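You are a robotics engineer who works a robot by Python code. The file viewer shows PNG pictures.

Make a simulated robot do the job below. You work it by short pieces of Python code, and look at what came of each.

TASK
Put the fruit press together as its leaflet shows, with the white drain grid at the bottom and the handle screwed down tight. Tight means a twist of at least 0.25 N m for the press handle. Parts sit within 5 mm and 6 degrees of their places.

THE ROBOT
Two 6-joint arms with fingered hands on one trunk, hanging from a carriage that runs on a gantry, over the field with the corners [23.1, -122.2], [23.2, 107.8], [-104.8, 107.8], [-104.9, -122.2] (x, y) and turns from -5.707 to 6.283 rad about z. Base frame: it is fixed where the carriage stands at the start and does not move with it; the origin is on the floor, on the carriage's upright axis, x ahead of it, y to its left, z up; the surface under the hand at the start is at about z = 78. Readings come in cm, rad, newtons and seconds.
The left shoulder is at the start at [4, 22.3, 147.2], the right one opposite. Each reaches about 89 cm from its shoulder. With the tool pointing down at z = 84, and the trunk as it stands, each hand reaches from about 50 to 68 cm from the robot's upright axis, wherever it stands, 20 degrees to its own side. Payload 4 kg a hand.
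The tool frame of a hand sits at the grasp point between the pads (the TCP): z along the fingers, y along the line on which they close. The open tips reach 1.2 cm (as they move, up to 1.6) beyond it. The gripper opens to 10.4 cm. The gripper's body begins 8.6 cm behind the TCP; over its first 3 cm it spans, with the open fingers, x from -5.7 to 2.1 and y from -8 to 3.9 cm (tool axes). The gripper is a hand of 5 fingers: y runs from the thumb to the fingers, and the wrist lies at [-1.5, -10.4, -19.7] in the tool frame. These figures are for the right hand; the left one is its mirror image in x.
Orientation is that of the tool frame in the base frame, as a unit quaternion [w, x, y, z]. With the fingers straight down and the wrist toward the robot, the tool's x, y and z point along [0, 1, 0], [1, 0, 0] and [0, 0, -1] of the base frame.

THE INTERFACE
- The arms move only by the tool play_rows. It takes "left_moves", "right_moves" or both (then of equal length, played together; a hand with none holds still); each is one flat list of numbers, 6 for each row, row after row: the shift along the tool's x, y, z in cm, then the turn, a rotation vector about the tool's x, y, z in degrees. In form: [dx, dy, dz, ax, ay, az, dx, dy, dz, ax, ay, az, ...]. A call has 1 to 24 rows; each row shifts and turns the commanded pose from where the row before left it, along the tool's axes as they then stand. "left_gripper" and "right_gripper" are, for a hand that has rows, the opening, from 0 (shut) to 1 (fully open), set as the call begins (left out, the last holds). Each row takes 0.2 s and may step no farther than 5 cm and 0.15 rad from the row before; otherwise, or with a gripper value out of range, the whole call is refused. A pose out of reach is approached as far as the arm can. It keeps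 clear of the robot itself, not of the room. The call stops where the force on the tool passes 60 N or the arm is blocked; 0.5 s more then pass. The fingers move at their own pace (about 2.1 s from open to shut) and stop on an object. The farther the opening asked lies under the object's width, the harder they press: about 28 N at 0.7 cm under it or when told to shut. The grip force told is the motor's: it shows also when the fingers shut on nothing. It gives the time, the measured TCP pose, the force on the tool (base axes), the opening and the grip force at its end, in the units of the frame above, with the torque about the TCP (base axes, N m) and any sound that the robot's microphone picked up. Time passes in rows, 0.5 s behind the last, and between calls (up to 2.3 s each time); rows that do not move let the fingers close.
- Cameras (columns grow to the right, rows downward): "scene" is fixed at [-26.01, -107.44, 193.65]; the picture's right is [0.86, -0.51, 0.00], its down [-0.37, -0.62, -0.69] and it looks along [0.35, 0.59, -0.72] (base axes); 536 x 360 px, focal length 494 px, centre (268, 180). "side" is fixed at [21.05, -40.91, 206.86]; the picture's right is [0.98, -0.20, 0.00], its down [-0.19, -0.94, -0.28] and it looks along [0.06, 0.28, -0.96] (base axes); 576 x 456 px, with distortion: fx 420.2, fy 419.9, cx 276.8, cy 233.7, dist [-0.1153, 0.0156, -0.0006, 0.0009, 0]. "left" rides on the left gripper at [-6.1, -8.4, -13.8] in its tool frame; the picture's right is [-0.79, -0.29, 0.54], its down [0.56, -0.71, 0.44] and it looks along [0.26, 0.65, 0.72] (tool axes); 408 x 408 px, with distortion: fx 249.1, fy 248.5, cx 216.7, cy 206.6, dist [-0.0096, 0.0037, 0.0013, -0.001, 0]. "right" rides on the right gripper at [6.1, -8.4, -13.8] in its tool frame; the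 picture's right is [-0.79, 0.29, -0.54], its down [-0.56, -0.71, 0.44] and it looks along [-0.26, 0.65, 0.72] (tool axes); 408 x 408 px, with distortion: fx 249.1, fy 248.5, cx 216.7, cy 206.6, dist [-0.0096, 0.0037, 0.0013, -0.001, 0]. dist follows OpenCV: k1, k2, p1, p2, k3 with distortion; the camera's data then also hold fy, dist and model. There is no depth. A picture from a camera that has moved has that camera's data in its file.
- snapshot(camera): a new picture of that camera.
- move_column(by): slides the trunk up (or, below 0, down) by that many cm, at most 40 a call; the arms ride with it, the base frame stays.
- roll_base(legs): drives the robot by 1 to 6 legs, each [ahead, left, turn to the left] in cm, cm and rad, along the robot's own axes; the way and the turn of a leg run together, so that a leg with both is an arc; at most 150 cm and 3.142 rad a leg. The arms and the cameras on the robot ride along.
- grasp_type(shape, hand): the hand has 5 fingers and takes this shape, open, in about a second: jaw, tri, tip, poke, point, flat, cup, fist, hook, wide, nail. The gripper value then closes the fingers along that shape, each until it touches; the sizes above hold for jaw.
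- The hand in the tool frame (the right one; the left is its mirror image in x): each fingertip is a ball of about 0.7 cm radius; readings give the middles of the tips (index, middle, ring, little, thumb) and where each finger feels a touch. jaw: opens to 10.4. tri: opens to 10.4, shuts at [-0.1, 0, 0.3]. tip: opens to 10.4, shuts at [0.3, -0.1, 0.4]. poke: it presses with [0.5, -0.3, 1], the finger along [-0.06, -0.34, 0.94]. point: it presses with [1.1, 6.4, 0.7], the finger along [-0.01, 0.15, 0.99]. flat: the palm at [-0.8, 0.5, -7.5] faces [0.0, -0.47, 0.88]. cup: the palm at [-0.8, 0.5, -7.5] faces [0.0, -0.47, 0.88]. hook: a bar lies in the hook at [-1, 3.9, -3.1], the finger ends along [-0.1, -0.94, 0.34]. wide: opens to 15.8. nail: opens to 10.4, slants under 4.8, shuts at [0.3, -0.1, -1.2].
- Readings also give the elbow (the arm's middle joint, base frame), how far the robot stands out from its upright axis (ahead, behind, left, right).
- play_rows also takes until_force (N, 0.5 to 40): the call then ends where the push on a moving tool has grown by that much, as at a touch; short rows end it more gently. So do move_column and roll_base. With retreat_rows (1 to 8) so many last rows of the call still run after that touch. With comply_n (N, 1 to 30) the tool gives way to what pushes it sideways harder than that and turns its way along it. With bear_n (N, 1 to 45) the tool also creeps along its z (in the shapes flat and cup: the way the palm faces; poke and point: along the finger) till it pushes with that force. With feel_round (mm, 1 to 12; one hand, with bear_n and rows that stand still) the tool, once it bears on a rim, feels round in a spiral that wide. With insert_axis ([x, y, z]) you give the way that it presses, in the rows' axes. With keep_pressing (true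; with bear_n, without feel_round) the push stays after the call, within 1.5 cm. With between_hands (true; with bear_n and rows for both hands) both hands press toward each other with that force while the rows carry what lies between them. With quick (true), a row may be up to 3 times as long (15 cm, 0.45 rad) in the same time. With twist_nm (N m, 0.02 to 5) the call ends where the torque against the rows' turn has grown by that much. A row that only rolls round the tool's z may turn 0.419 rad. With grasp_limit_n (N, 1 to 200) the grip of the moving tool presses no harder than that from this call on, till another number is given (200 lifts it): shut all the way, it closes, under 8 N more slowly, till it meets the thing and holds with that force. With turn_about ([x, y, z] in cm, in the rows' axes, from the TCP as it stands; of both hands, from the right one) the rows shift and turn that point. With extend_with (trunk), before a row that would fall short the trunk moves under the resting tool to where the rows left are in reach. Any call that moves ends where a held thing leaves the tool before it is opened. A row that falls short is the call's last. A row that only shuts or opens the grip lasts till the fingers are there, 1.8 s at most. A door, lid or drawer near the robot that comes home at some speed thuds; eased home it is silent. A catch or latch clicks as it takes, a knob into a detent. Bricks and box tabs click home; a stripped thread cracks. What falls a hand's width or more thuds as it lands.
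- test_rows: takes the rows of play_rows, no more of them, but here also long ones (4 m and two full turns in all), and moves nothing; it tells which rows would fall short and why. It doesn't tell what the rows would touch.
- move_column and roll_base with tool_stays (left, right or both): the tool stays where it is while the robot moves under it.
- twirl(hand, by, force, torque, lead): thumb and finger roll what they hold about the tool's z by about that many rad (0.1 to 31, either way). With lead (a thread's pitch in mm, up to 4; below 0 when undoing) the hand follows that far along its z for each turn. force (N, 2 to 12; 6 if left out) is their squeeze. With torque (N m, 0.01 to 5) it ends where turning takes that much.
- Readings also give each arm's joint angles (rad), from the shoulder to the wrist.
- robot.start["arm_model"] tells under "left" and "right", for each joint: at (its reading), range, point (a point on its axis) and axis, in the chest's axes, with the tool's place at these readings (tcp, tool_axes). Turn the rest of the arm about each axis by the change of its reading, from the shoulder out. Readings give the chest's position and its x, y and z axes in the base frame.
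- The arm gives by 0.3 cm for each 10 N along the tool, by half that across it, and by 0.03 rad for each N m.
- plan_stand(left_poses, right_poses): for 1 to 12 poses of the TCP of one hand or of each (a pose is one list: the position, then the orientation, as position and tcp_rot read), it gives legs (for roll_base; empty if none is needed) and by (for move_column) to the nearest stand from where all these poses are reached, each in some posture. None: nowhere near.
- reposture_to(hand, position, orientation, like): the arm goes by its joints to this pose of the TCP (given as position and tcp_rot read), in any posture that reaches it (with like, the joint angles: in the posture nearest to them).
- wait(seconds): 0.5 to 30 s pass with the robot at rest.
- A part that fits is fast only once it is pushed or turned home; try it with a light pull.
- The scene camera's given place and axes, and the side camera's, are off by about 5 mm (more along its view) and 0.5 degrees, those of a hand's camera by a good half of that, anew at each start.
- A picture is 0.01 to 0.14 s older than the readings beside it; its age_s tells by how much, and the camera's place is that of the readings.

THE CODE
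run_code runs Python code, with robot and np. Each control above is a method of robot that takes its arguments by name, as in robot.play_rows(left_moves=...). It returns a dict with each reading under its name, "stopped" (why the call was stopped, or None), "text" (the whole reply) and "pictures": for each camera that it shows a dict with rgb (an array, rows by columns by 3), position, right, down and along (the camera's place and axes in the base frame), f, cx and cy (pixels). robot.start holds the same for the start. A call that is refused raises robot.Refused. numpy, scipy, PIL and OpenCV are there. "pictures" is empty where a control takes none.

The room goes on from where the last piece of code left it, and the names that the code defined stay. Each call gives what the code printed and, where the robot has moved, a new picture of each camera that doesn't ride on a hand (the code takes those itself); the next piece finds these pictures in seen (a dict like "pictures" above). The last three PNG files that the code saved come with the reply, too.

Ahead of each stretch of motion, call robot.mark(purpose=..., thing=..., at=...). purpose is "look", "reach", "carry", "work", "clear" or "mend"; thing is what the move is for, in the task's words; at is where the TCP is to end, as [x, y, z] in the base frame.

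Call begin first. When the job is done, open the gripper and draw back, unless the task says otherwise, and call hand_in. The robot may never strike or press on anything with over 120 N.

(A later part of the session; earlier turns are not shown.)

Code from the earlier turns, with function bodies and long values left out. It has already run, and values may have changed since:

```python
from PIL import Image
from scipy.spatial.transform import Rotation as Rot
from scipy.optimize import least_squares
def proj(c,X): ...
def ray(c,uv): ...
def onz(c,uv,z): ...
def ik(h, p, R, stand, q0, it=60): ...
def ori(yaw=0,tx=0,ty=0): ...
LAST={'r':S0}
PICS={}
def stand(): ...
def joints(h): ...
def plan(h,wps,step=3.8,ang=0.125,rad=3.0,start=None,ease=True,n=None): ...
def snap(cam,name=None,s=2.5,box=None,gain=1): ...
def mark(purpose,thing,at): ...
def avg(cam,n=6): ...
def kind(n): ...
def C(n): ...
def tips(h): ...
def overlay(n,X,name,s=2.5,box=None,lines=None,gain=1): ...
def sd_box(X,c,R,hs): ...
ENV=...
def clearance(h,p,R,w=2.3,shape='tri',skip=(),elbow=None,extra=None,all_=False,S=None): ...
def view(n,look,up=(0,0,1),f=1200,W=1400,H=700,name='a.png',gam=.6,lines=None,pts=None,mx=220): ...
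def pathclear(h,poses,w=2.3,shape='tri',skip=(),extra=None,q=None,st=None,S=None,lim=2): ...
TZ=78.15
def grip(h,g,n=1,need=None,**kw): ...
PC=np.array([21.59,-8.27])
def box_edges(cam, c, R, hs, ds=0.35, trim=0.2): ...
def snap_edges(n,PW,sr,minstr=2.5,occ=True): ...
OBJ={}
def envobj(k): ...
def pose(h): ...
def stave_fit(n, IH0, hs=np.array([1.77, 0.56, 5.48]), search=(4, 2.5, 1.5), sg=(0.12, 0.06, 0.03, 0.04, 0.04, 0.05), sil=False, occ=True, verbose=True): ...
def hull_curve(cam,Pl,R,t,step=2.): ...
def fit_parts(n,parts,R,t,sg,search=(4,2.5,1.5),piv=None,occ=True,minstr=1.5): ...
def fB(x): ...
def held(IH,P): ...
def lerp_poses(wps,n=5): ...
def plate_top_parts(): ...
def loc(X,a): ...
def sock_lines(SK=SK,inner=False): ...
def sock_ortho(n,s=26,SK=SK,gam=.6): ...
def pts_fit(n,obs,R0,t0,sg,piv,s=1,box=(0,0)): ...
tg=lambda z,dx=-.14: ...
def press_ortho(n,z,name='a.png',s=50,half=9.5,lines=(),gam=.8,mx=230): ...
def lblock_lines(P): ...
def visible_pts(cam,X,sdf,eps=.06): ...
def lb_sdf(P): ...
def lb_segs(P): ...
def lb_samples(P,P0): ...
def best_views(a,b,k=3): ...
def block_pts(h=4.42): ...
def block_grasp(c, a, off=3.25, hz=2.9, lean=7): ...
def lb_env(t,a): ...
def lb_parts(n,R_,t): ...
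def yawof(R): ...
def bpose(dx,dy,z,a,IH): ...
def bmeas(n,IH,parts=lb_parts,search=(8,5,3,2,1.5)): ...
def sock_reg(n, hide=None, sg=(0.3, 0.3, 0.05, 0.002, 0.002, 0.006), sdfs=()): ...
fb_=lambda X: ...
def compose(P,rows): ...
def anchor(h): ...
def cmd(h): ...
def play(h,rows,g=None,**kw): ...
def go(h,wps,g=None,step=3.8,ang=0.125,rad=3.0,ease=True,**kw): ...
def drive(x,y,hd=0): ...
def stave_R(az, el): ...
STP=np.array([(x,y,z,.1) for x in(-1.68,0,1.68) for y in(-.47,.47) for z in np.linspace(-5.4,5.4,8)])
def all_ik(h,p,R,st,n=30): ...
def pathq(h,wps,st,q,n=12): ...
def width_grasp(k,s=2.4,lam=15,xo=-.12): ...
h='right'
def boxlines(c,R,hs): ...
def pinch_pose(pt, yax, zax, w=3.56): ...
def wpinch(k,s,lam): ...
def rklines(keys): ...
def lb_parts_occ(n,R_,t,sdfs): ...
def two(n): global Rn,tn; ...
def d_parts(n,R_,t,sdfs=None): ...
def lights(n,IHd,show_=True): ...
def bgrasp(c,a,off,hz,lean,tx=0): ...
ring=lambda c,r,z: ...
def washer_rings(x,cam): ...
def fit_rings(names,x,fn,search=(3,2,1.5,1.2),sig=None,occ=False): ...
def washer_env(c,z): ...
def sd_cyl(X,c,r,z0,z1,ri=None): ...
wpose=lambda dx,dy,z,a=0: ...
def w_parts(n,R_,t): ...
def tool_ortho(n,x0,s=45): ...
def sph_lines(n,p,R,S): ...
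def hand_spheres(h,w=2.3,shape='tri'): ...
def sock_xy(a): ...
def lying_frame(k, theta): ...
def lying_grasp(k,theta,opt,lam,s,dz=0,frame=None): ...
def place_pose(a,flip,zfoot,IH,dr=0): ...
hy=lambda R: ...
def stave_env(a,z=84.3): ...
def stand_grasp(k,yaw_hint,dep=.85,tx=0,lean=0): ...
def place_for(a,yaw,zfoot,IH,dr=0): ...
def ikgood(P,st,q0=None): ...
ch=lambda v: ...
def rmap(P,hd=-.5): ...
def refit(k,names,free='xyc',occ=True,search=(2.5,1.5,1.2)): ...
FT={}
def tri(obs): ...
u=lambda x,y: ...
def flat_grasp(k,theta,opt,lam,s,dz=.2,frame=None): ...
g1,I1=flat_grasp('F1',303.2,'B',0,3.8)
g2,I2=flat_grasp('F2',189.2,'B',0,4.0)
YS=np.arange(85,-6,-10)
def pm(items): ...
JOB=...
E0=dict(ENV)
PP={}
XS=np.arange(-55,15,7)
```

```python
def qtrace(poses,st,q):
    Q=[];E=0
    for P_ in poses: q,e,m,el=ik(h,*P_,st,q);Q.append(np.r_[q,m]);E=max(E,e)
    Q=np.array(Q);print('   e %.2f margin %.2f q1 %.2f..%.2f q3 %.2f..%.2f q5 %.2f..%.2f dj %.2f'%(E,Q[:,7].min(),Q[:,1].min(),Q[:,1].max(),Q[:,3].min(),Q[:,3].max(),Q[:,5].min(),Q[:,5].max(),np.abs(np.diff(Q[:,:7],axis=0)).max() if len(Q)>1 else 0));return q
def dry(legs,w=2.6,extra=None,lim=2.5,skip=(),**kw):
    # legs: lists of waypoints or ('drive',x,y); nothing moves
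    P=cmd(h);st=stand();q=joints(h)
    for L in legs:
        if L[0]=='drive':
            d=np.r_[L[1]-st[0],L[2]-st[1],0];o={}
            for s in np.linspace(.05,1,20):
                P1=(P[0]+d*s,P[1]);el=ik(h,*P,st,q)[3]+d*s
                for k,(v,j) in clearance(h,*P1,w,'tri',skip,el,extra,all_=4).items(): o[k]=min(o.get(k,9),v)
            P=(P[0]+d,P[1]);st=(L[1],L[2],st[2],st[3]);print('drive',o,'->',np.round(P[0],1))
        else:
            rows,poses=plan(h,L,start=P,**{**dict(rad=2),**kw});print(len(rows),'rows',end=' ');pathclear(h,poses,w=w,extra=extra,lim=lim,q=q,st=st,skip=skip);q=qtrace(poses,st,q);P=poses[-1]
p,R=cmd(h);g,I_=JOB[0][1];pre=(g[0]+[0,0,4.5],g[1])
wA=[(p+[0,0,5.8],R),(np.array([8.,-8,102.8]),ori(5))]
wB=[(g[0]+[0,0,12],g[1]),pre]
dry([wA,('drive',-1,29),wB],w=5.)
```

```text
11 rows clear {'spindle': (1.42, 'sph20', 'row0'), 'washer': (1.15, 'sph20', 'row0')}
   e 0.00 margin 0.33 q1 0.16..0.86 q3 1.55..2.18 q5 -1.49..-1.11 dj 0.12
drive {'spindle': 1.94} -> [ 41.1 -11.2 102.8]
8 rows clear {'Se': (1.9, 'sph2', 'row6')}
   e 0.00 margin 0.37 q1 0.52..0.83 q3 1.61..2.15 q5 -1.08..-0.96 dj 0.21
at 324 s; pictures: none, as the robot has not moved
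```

```python
rows,poses=plan(h,wA,start=cmd(h),rad=2)
mark('clear','washer',wA[0][0]);grip(h,.47,1);play(h,rows[:3])
mark('reach','stave',g[0]);play(h,rows[3:]);drive(-1,29)
rows,poses=plan(h,wB,start=cmd(h),rad=2);wc=pathclear(h,poses,w=5,lim=3);assert min([v[0] for v in wc.values()]+[9])>1.2
go(h,wB,rad=2)
snap('right','r91');f_=refit('F1',['r91'],occ=False,search=(4,2.5,1.5,1.2));overlay('r91',None,'a.png',2.5,None,boxlines(*f_),1.3)
```

```text
right t 325.9 p [21.66 -8.28 97.19] z [ 0.06  0.04 -1.  ] yaw -51.0 F [-0.4, -1.0, 0.6] T [0.0, 0.04, -0.01] w 4.9 g 0.1 stop 
   meas-cmd [-0.    0.   -0.01] [ 0.   -0.   -0.01]
right t 327.0 p [ 19.66  -8.53 103.01] z [ 0.05  0.04 -1.  ] yaw -42.7 F [-0.3, 0.4, 0.3] T [-0.01, 0.01, -0.01] w 4.88 g 0.1 stop 
   meas-cmd [ 0.05 -0.29  0.04] [-0.15 -0.04 -0.17]
right t 328.9 p [  7.98  -7.92 102.69] z [ 0. -0. -1.] yaw 4.9 F [-0.4, -0.1, 0.1] T [-0.01, 0.0, 0.02] w 4.88 g 0.1 stop 
   meas-cmd [-0.04  0.16 -0.12] [-0.01 -0.13 -0.03]
stand (-0.75, 29.02, 141.15, -0.6188322401100914) None
clear {'Se': (1.9, 'sph2', 'row6')}
n 8 err 0.00 margin 0.36 maxstep 0.21 min|q5| 0.96 elbow 1.62 q [-0.12  0.52  0.    1.62  0.92 -0.96 -0.71]
right t 333.3 p [ 40.55 -10.3   83.64] z [-0.  0. -1.] yaw 33.3 F [1.1, -0.2, -0.6] T [0.01, 0.03, 0.02] w 4.88 g 0.0 stop 
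   meas-cmd [-0.05  0.01 -0.17] [0.19 0.15 0.12]
F1 [38.48 -7.22 78.73] 123.7 -> c [38.35 -7.2  78.73] yaw 123.3 size [10.94  3.52  1.11] n 81 med 0.26
at 333 s; pictures: scene, side, r91.png, a.png
```

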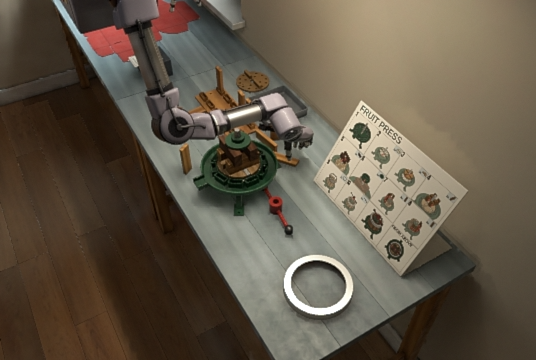

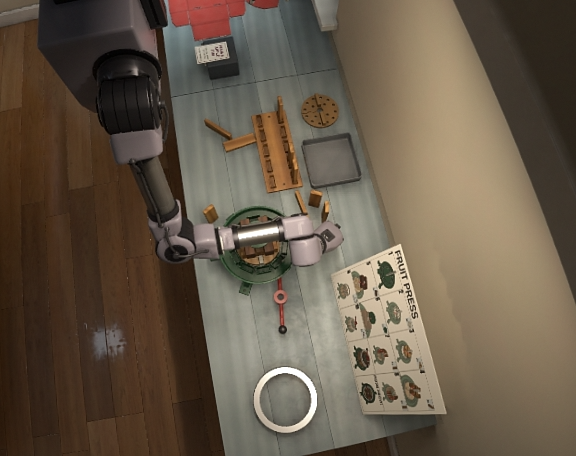

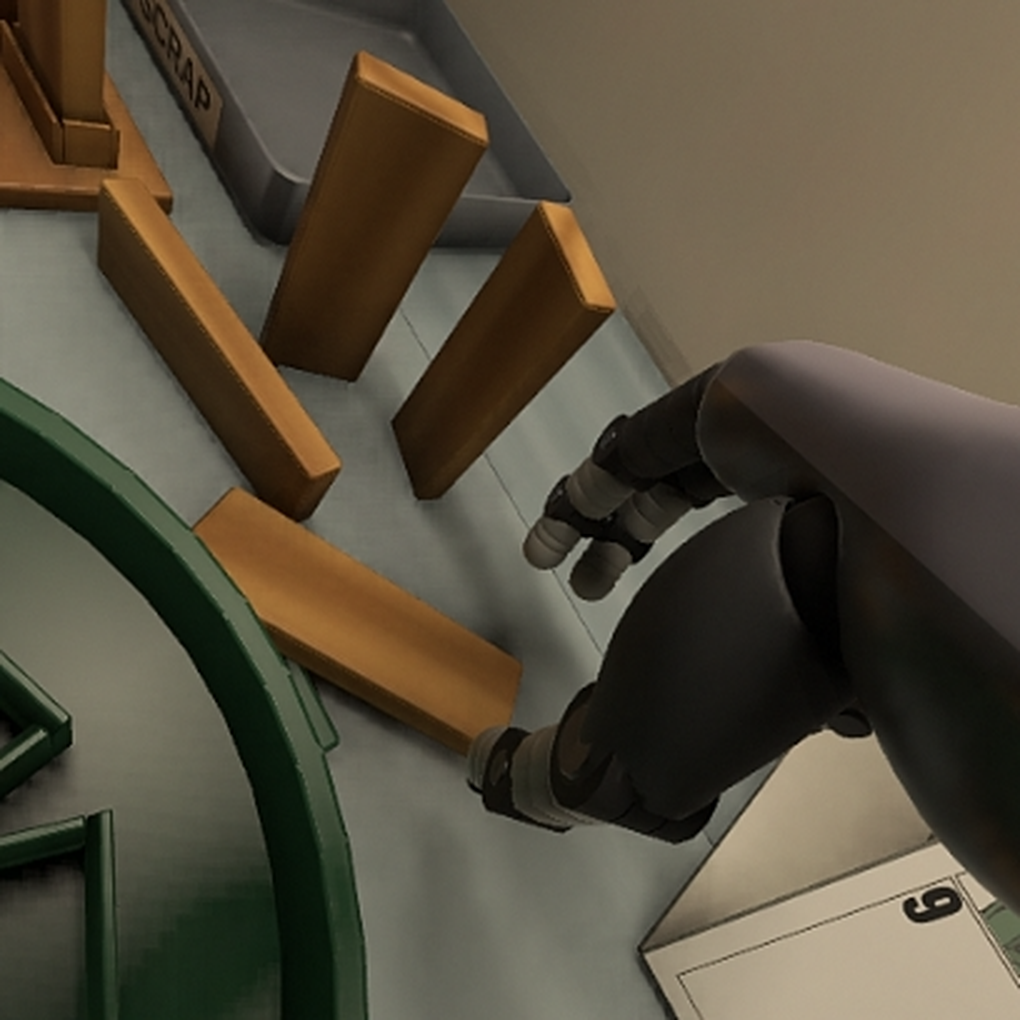

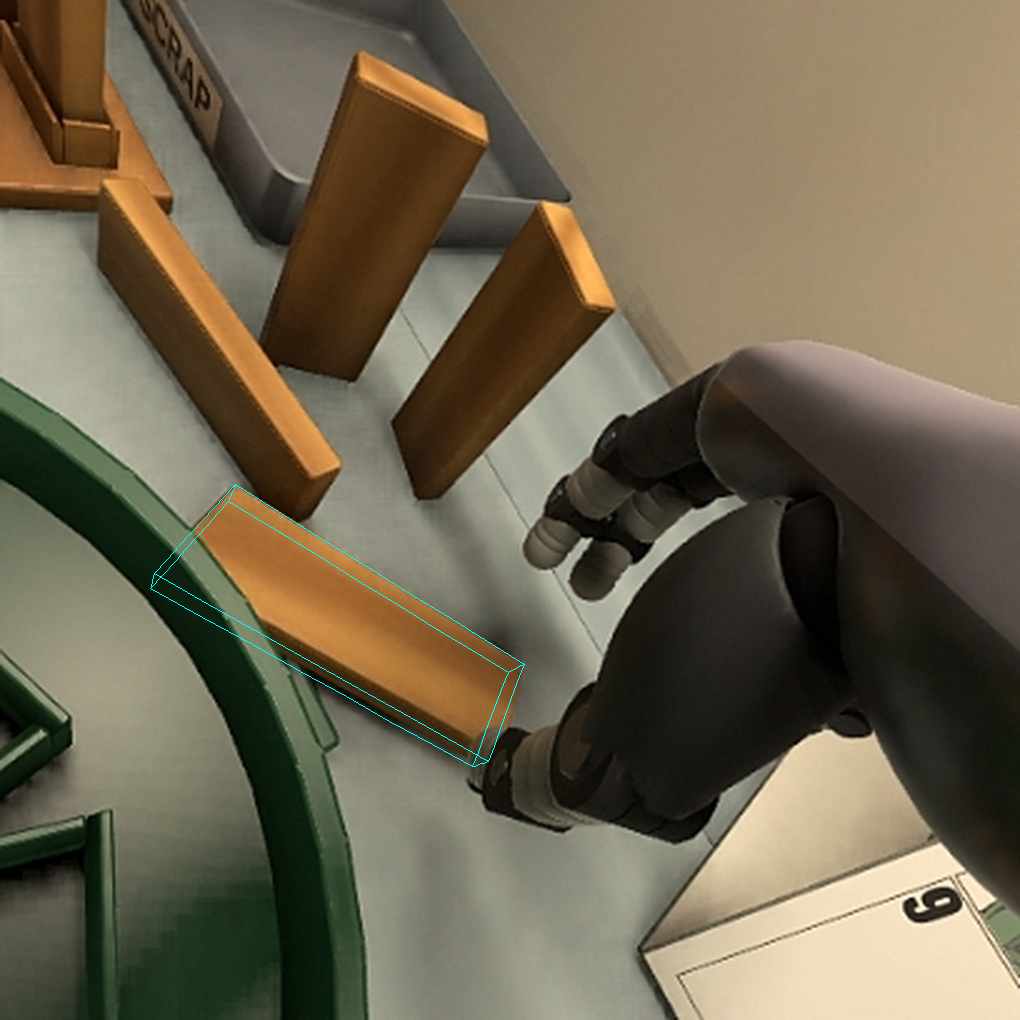

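```python
OBJ['F1']=(f_[0],f_[1],OBJ['F1'][2]);envobj('F1')
fr=lying_frame('F1',yawof(f_[1])+180)
g,I_=flat_grasp('F1',0,'B',0,3.75,.2,frame=fr)
go(h,[(g[0]+[0,0,1.],g[1])],step=1.6,ease=False)
go(h,[(g[0]+[0,0,-.45],g[1])],step=.3,ease=False,until_force=2.5)
print((tips(h)[[0,1,4]]-fr[0])@fr[1],tips(h)[[0,1,4],2]-TZ)
```

```text
n 3 err 0.00 margin 0.87 maxstep 0.04 min|q5| 0.92 elbow 1.49 q [-0.08  0.47  0.    1.49  0.93 -0.92 -0.82]
right t 334.2 p [ 40.35 -10.32  80.25] z [-0.  0. -1.] yaw 33.2 F [0.1, 0.9, -0.4] T [0.02, -0.01, 0.02] w 4.88 g 0.1 stop 
   meas-cmd [-0.11 -0.07 -0.06] [ 0.08  0.15 -0.16]
n 5 err 0.00 margin 0.85 maxstep 0.01 min|q5| 0.90 elbow 1.43 q [-0.06  0.45  0.    1.43  0.94 -0.9  -0.87]
right t 335.9 p [ 40.61 -10.23  79.18] z [-0.  0. -1.] yaw 33.2 F [0.0, 0.4, 0.5] T [0.02, 0.01, -0.02] w 4.9 g 0.0 stop stopped in row 5 (right hand): the force on the tool changed by as muc
    right_touch: [-, [-1.14, 2.98, 1.21], -, -, -]
[[ 3.47  0.02  2.99]
 [ 3.28  0.    4.69]
 [-2.98  0.2   3.75]] [0.6  0.58 0.78]
at 336 s; pictures: scene, side
```

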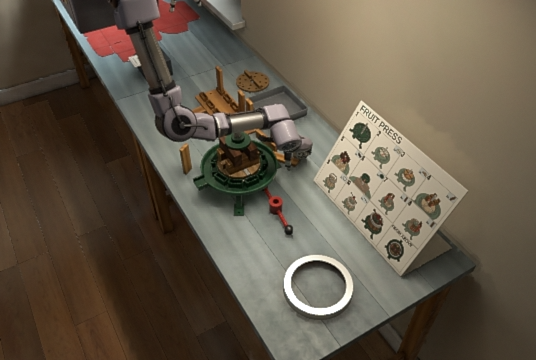

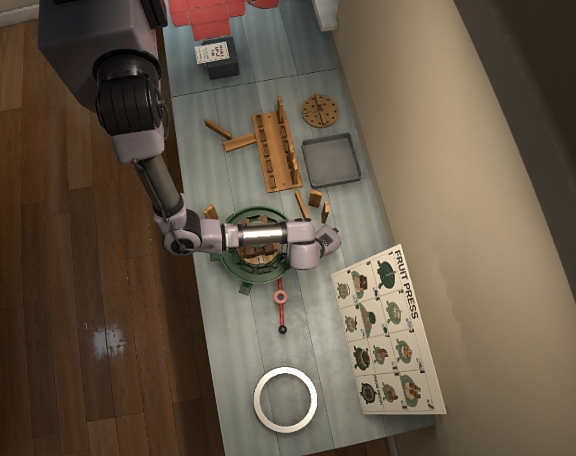

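```python
r=play(h,np.array([[0,-.27,0,0,0,0],[0]*6,[0]*6,[0]*6,[0]*6],float),0,grasp_limit_n=16)
if r['right_gripper_force']<10: r=play(h,np.zeros((2,6)))
print((tips(h)[[0,1,4]]-fr[0])@fr[1],tips(h)[[0,1,4],2]-TZ)
p,R=pose(h);IH=(R.T@fr[1],R.T@(fr[0]-p));ENV.pop('F1',None)
snap('right','r92');IH,Wd=stave_fit('r92',IH,search=(4,2.5,1.5),sg=(.1,.1,.04,.03,.02,.05),occ=True);overlay('r92',None,'a.png',2.5,None,boxlines(*Wd),1.3)
```

```text
right t 337.4 p [ 40.2  -10.5   79.34] z [-0.  0. -1.] yaw 33.2 F [0.3, 0.8, -0.1] T [0.03, 0.0, -0.02] w 3.12 g 16.5 stop 
    right_touch: [[0.78, 1.66, 0.23], [-0.99, 1.66, 0.29], -, -, [-0.02, -1.98, 0.43]]
   meas-cmd [-0.19 -0.12  0.16] [-0.18  0.14 -0.04]
[[ 1.8   0.27  3.1 ]
 [ 1.79  0.32  4.78]
 [-2.83  0.35  3.8 ]] [0.85 0.9  0.93]
in hand dx [-0.11 -0.01 -0.  ] deg [ 0.86 -0.35  0.77] | axis [ 0.54 -0.84  0.01] foot [35.49 -2.64 78.67] yaw 32.6
at 337 s; pictures: scene, side, r92.png, a.png
```

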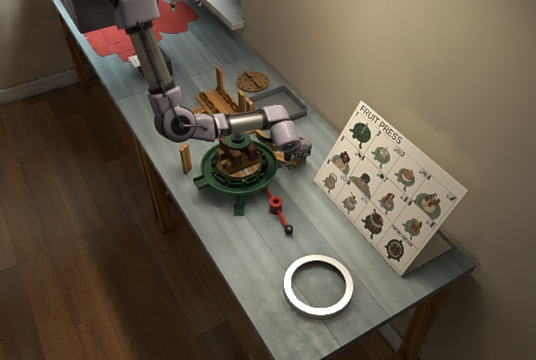

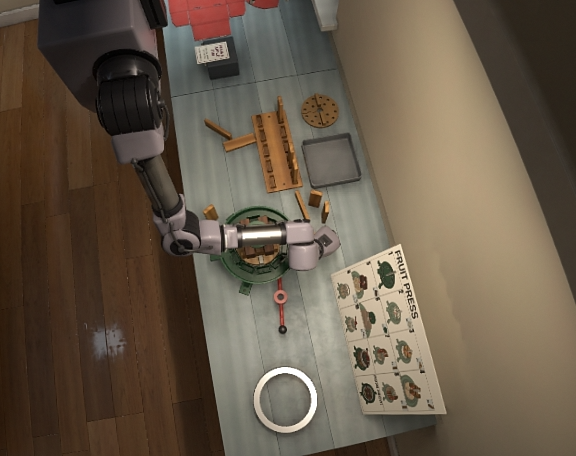

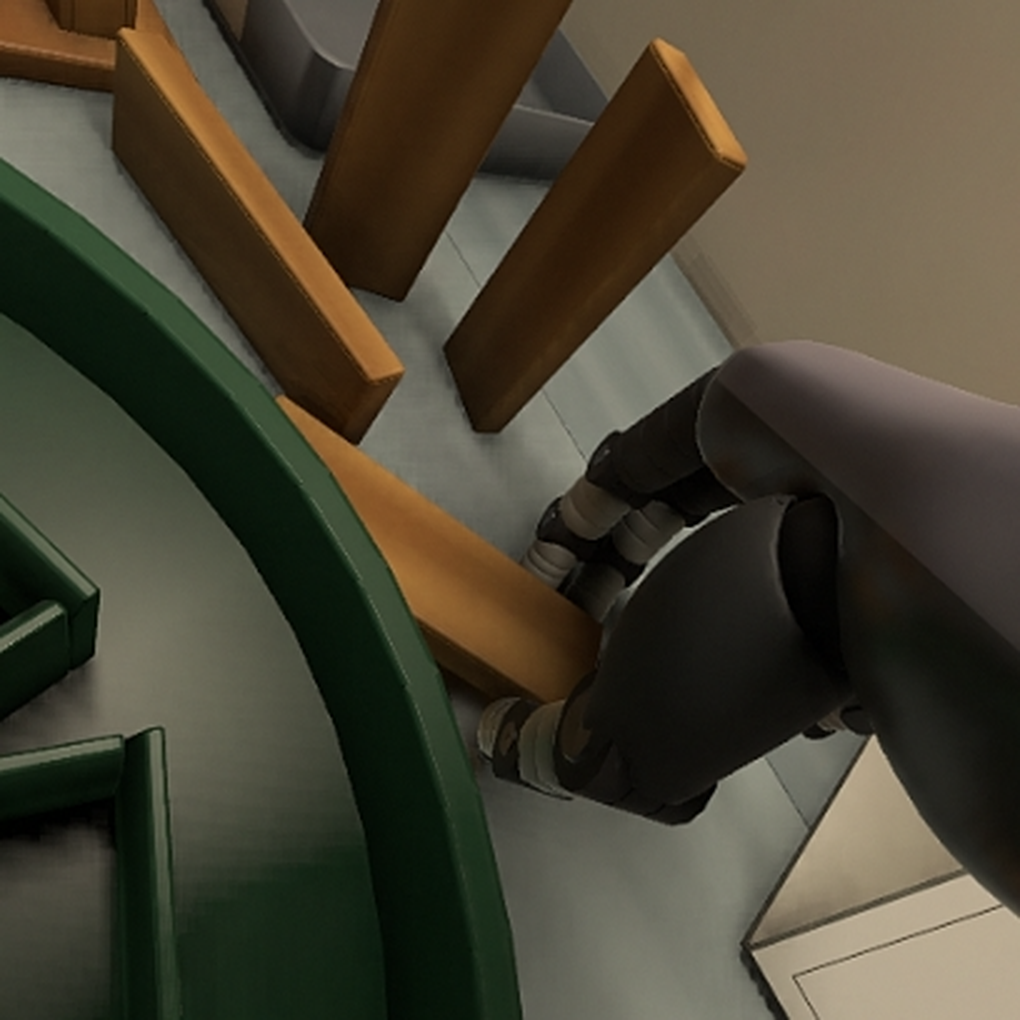

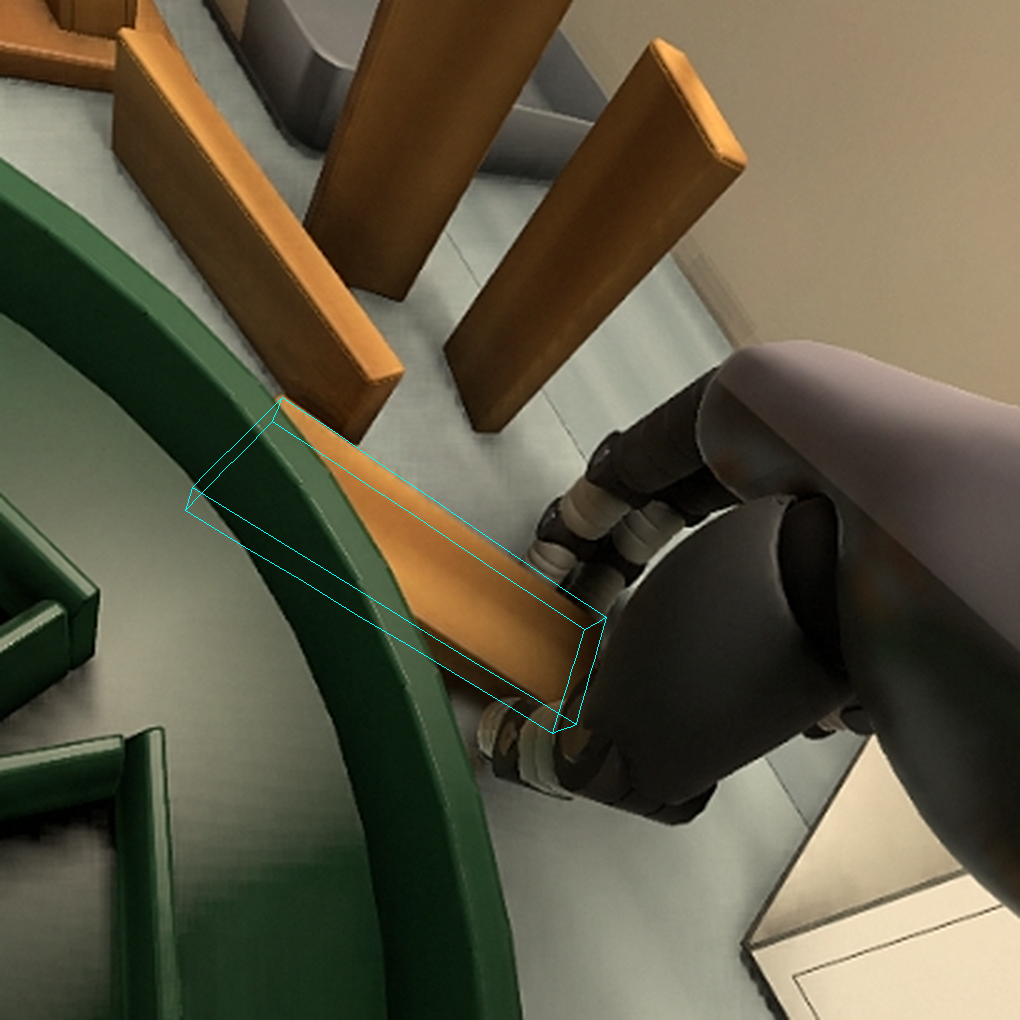

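```python
IH=(IH[0],IH[1]+[0,-.1,0])
p,R=cmd(h)
A_,YW=54,-36
t=place_for(A_,YW,87.2,IH);t1=place_for(A_,YW,90,IH,dr=3)
wA=[(p+[.15,-.7,3],R),(p+[0,-1,12],R),(np.array([38.,-12,100]),ori(15))]
mid=lerp_poses([(np.array([42.,17,100]),ori(15)),t1],2)[0]
wB=[(mid[0]+[0,0,2],mid[1]),t1,t]
dry([wA,('drive',3,58),wB],w=3.2,extra=held(IH,STP),lim=3)
```

```text
8 rows clear {'table': (1.62, 'sph73', 'row0'), 'tray': (1.05, 'sph49', 'row1'), 'rim': (1.05, 'sph49', 'row1'), 'foot0': (1.29, 'sph43', 'row0'), 'Se': (2.74, 'sph2', 'row0'), 'E1': (0.21, 'sph82', 'row0'), 'DE': (2.23, 'sph39', 'row0'), 'washer': (2.63, 'sph39', 'row0'), 'leg0': (2.97, 'sph42', 'row1')}
   e 0.01 margin 0.35 q1 0.49..1.06 q3 1.51..2.16 q5 -0.99..-0.80 dj 0.27
drive {} -> [ 41.8  17.  100. ]
17 rows clear {'Sa': (2.98, 'sph73', 'row8'), 'sockets': (0.9, 'sph41', 'row16'), 'plateA': (1.1, 'sph57', 'row16'), 'LN': (1.01, 'sph73', 'row16'), 'DE': (0.91, 'sph60', 'row16'), 'rib': (2.57, 'sph41', 'row16')}
   e 0.01 margin 0.26 q1 0.29..1.05 q3 1.37..2.25 q5 -1.49..-0.86 dj 0.16
at 337 s; pictures: none, as the robot has not moved
```

```python
mark('carry','stave',place_for(A_,YW,84.3,IH)[0])
r=go(h,wA,rad=2,step=3.2)
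snap('right','r93');IH,Wd=stave_fit('r93',IH,search=(6,4,2.5,1.5),sg=(.1,.1,.08,.08,.08,.05),occ=False);overlay('r93',None,'a.png',2.5,None,boxlines(*Wd),1.3);print(r['right_fingertips'])
```

```text
n 9 err 0.01 margin 0.35 maxstep 0.25 min|q5| 0.80 elbow 1.50 q [-0.49  1.06  0.    2.16  0.7  -0.8   0.34]
right t 339.7 p [ 37.83 -12.02  99.98] z [ 0.   -0.01 -1.  ] yaw 15.0 F [0.0, 0.6, -0.3] T [0.01, -0.03, -0.02] w 2.98 g 16.3 stop 
    right_touch: [[0.78, 1.69, 0.32], [-0.98, 1.58, 0.32], -, -, [-0.07, -2.01, 0.38]]
   meas-cmd [-0.17 -0.02 -0.02] [-0.39 -0.25 -0.02]
in hand dx [ 0.11 -0.04 -0.03] deg [ 6.88 -0.54  1.27] | axis [ 0.23 -0.97  0.03] foot [35.8  -2.98 99.11] yaw 13.0
[[0.68, 2.08, 0.33], [-1.0, 2.07, 0.28], [-2.65, -0.42, -6.62], [-4.25, -0.8, -7.08], [-0.04, -2.55, 0.26]]
at 340 s; pictures: scene, side, r93.png, a.png
```

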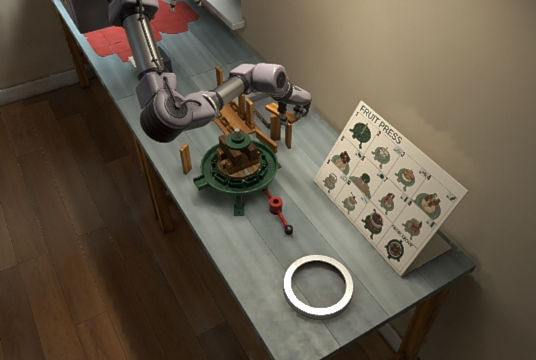

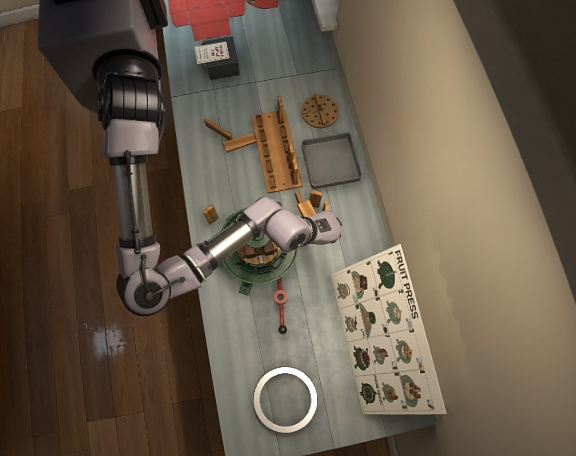

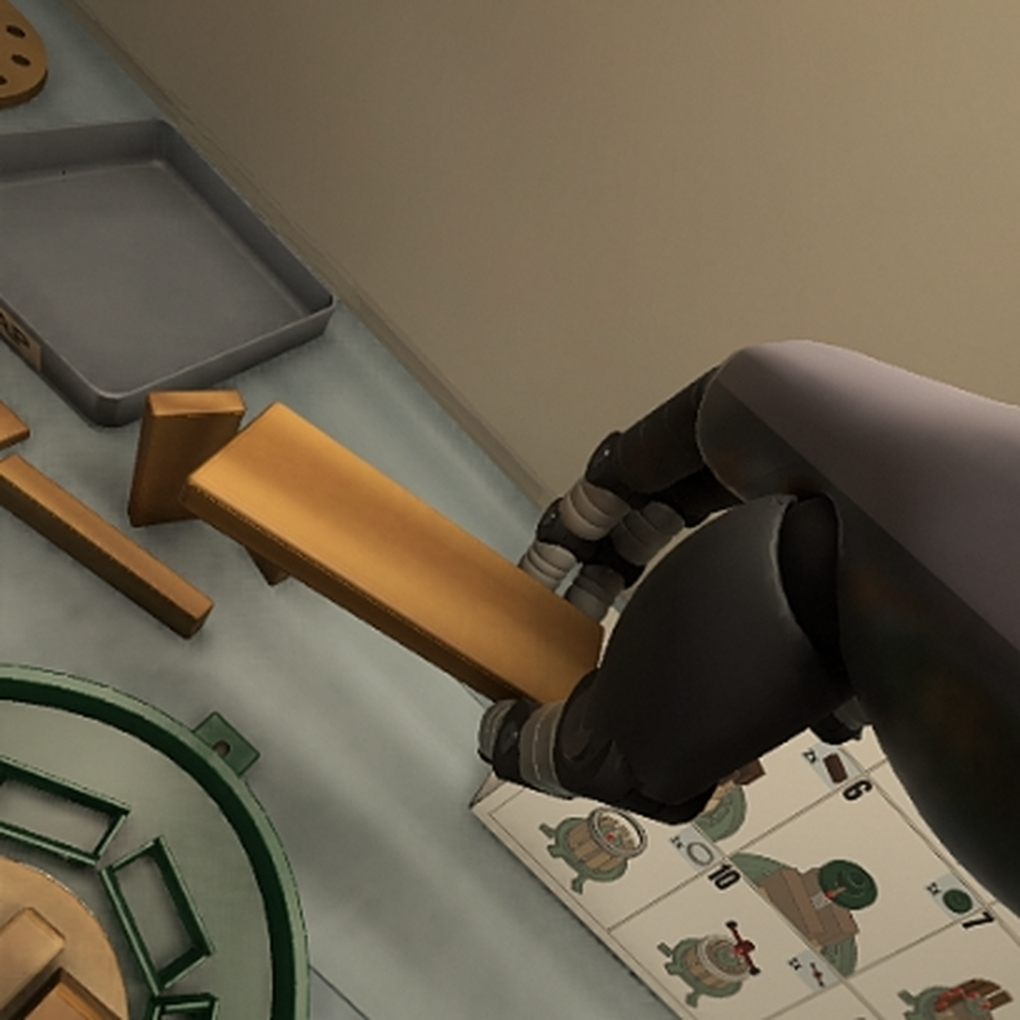

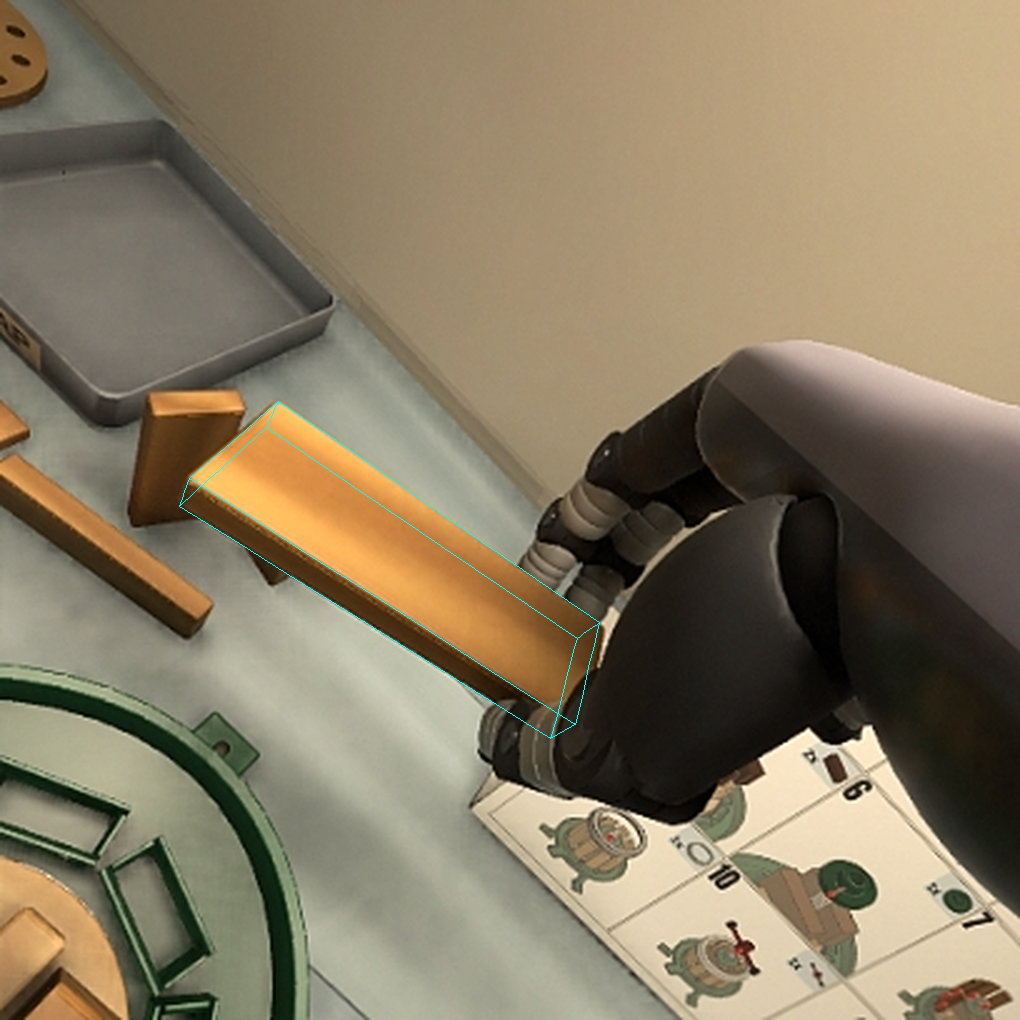

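```python
SH=np.array([1.8,.6,5.5]);BV=.1
SV=np.array([np.array(s)*(SH-BV)+np.array(s)*np.eye(3)[k]*BV for s in[(a,b,c_) for a in(1,-1) for b in(1,-1) for c_ in(1,-1)] for k in range(3)])
```

```text
at 340 s; pictures: none, as the robot has not moved
```

```python
def stave_curves(n,c_,R_,sdfs=()):
    cam=C(n);o=[(hull_curve(cam,SV,R_,c_,1.5 if kind(n)=='right' else .6),1.)]
    for Pu,s_ in box_edges(cam['position'],c_,R_,SH-.05,.2,.3):
        if not s_: o.append((Pu*(SH-.05),.45))
    out=[]
    for P_,w_ in o:
        v=np.ones(len(P_),bool);X=c_+P_@R_.T;d=cam['position']-X;d/=np.linalg.norm(d,axis=1,keepdims=True)
        for f in sdfs:
            for tt in np.arange(.4,22,.35): v&=f(X+d*tt)>.08
        out.append((P_,w_,v))
    return out
def stave_fit2(names,IH0,sg=(.12,.06,.08,.05,.05,.05),search=(5,3,2,1.5),occ=(),shift={},ycen=None,verbose=True):
    n0=names[0];tp,tR=PICS[n0]['tp'],PICS[n0]['tR'];x=np.zeros(6);cams={n:C(n) for n in names};g_=np.array([0,0,.35]);sdfs=[ENV[k] for k in occ]
    S=hand_spheres(h,np.array(PICS[n0]['tips'])[0,1]-np.array(PICS[n0]['tips'])[4,1]-1.45);SX=tp+S[:,:3]@tR.T
    fh=lambda X:(np.linalg.norm(X[:,None]-SX[None],axis=2)-S[:,3]-.2).min(1)
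    def mk(x): Q=Rot.from_rotvec(x[3:]).as_matrix();return Q@IH0[0],Q@(IH0[1]-g_)+g_+x[:3]
    def world(x,n=None): a,b=mk(x);return tp+tR@b+np.array(shift.get(n,(0,0,0))),tR@a
    for sr in search:
        D=[];Ls=[]
        for n in names:
            c_,R_=world(x,n);fix=kind(n)!='right'
            for P_,w_,v in stave_curves(n,c_,R_,sdfs+([fh] if fix else [])):
                ok,U_,N_=snap_edges(n,c_+P_@R_.T,max(sr*.45,1.) if fix else sr,1.5,False);ok&=v
                if ok.any(): D.append((n,P_[ok],U_[ok],N_[ok],w_*.4))
                if n==n0: Ls.append(P_)
        def f(x):
            o=[]
            for n,P_,U_,N_,w_ in D:
                c1,R1=world(x,n);e=((proj(cams[n],c1+P_@R1.T)-U_)*N_).sum(1)/.4;o.append(w_*np.sign(e)*np.sqrt(np.log1p(e*e)))
            if ycen is not None:
                a,b=mk(x);o.append([(a.T@(np.array(ycen[1])-b))[ycen[0]]/.05])
            return np.concatenate(o+[x/np.array(sg)])
        s=least_squares(f,x+1e-5);x=s.x
    c_,R_=world(x);ft=lambda x:(lambda c,R:c-5.5*R[:,2])(*world(x));Jf=np.array([(ft(x+1e-4*e)-ft(x))/1e-4 for e in np.eye(6)]).T;cov=Jf@np.linalg.inv(s.jac.T@s.jac)@Jf.T
    if verbose: print('in hand dx',x[:3],'deg',np.degrees(x[3:]),'| axis',R_[:,2].round(3),'foot',ft(x),'+-',np.sqrt(np.diag(cov)),'yaw %.1f'%yawof(R_),'n',len(s.fun))
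    return mk(x),(c_,R_),[c_+P_@R_.T for P_ in Ls]
def touch_mid():
    t=LAST['r']['right_touch'];f=[x for x in t[:2] if x is not None];return (np.mean(f,0)+np.array(t[4]))/2
IH,Wd,Ls=stave_fit2(['r93'],IH,ycen=(0,touch_mid()),sg=(.12,.1,.1,.1,.05,.05));print(IH[0].round(3),IH[1]);overlay('r93',None,'a.png',5,(50,140,270,310),Ls,1.1)
```

```text
in hand dx [-0.03 -0.15 -0.26] deg [ 1.54 -0.34  0.35] | axis [ 0.22 -0.97  0.04] foot [35.71 -3.04 99.3 ] +- [0.07 0.04 0.13] yaw 12.6 n 263
[[-0.04  0.02 -1.  ]
 [ 0.99  0.16 -0.04]
 [ 0.16 -0.99 -0.03]] [3.73 0.07 0.45]
at 340 s; pictures: a.png
```

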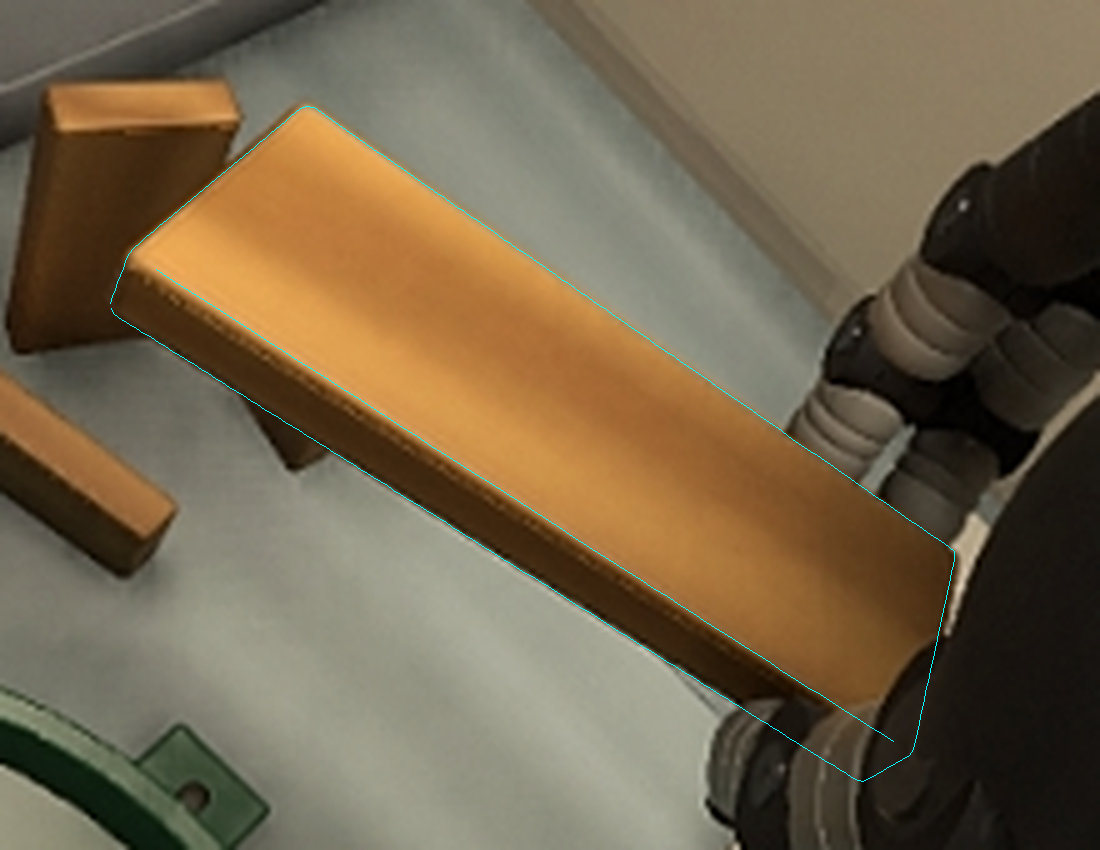

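```python
IHp=(Rot.from_rotvec([-np.radians(6),0,0]).as_matrix()@IH[0],np.array([3.75,-.02,.62]));IH=IHp
drive(3,58)
t=place_for(A_,YW,87.3,IH,dr=.1);t1=place_for(A_,YW,90,IH,dr=3)
mid=lerp_poses([cmd(h),t1],2)[0];wB=[(mid[0]+[0,0,2],mid[1]),t1,t]
dry([wB],w=3.2,extra=held(IH,STP),lim=3)
go(h,wB,rad=2,step=3.2)
def sock_one(n,a,others=True):
    # shift of the press as this picture has it, from the visible socket rims
    cam=C(n)['position'];parts=[];fs=[ENV[k] for k in ENV if k in('spindle','plateA','plateB','LN','LS','DE','DW','washer','held') or (k[0]=='s' and k[1:].isdigit())]
    for L,ang in zip(sock_lines(),18+36*np.arange(10)):
        if abs((ang-a+180)%360-180)>75: continue
        for a_,b in zip(L[:-1],L[1:]):
            m=int(np.linalg.norm(b-a_)/.15);s=a_+np.outer(np.linspace(.12,.88,m),b-a_);v=np.ones(m,bool);d=cam-s;d/=np.linalg.norm(d,axis=1,keepdims=True)
            for f in fs:
                for tt in np.arange(.3,18,.4): v&=f(s+d*tt)>.15
            if v.sum()>=4: parts.append(('line',s[v]-np.r_[PC,86.3]))
    R1,t1,Ls=fit_parts(n,parts,np.eye(3),np.r_[PC,86.3],(.3,.3,.06,.002,.002,.004),search=(4,2.5,1.5,1.2),occ=False);return t1-np.r_[PC,86.3],Ls
snap('right','r94');PICS['SD10']=avg('side',6);PICS['SC10']=avg('scene',6)
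IH2,Wd,Ls=stave_fit2(['r94'],IH,ycen=(0,touch_mid()),sg=(.12,.1,.08,.03,.03,.04),occ=('rim',))
ENV['held']=lambda X:sd_box(X,Wd[0],Wd[1],SH);sh,L2_=sock_one('r94',A_);del ENV['held'];print('socket',sock_xy(A_)+sh[:2],sh)
overlay('r94',None,'a.png',2.5,None,Ls+L2_,1.3)
L=boxlines(*Wd,SH)+sock_lines();c0=np.r_[sock_xy(A_),92]
Image.fromarray(np.hstack([view('SD10',c0,up=(0,1,0),f=6000,W=700,H=800,name=None,lines=L,gam=.8)['img'],view('SC10',c0,f=7000,W=700,H=800,name=None,lines=L,gam=.8)['img']])).save('b.png')
```

```text
stand (2.93, 57.49, 141.22, -0.4010639059667059) None
17 rows clear {'sockets': (1.0, 'sph41', 'row16'), 'plateA': (1.24, 'sph57', 'row16'), 'LN': (1.1, 'sph73', 'row16'), 'DE': (1.01, 'sph59', 'row16'), 'rib': (2.68, 'sph41', 'row16')}
   e 0.01 margin 0.26 q1 0.29..1.04 q3 1.42..2.25 q5 -1.47..-0.86 dj 0.16
n 17 err 0.01 margin 0.26 maxstep 0.16 min|q5| 0.86 elbow 1.42 q [-0.31  0.35  0.    1.42 -1.22 -1.43  0.44]
right t 345.8 p [26.64 -1.53 96.53] z [-0.54 -0.84 -0.03] yaw -32.5 F [-0.2, 0.0, -0.1] T [0.0, -0.01, -0.01] w 2.96 g 16.3 stop 
    right_touch: [[0.73, 1.69, 0.3], [-0.99, 1.66, 0.29], -, -, [0.06, -1.88, 0.4]]
   meas-cmd [-0.08 -0.08 -0.03] [-0.02 -0.13  0.34]
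in hand dx [ 0.07  0.18 -0.16] deg [4.34 0.18 0.82] | axis [-0.01  0.01  1.  ] foot [26.56 -1.89 87.19] +- [0.01 0.14 0.03] yaw -40.0 n 262
shift [-0.01  0.19 -0.07] deg [-0.01  0.03  0.08] n 205
socket [26.22 -1.69] [-0.01  0.19 -0.07]
at 346 s; pictures: scene, side, r94.png, a.png, b.png
```

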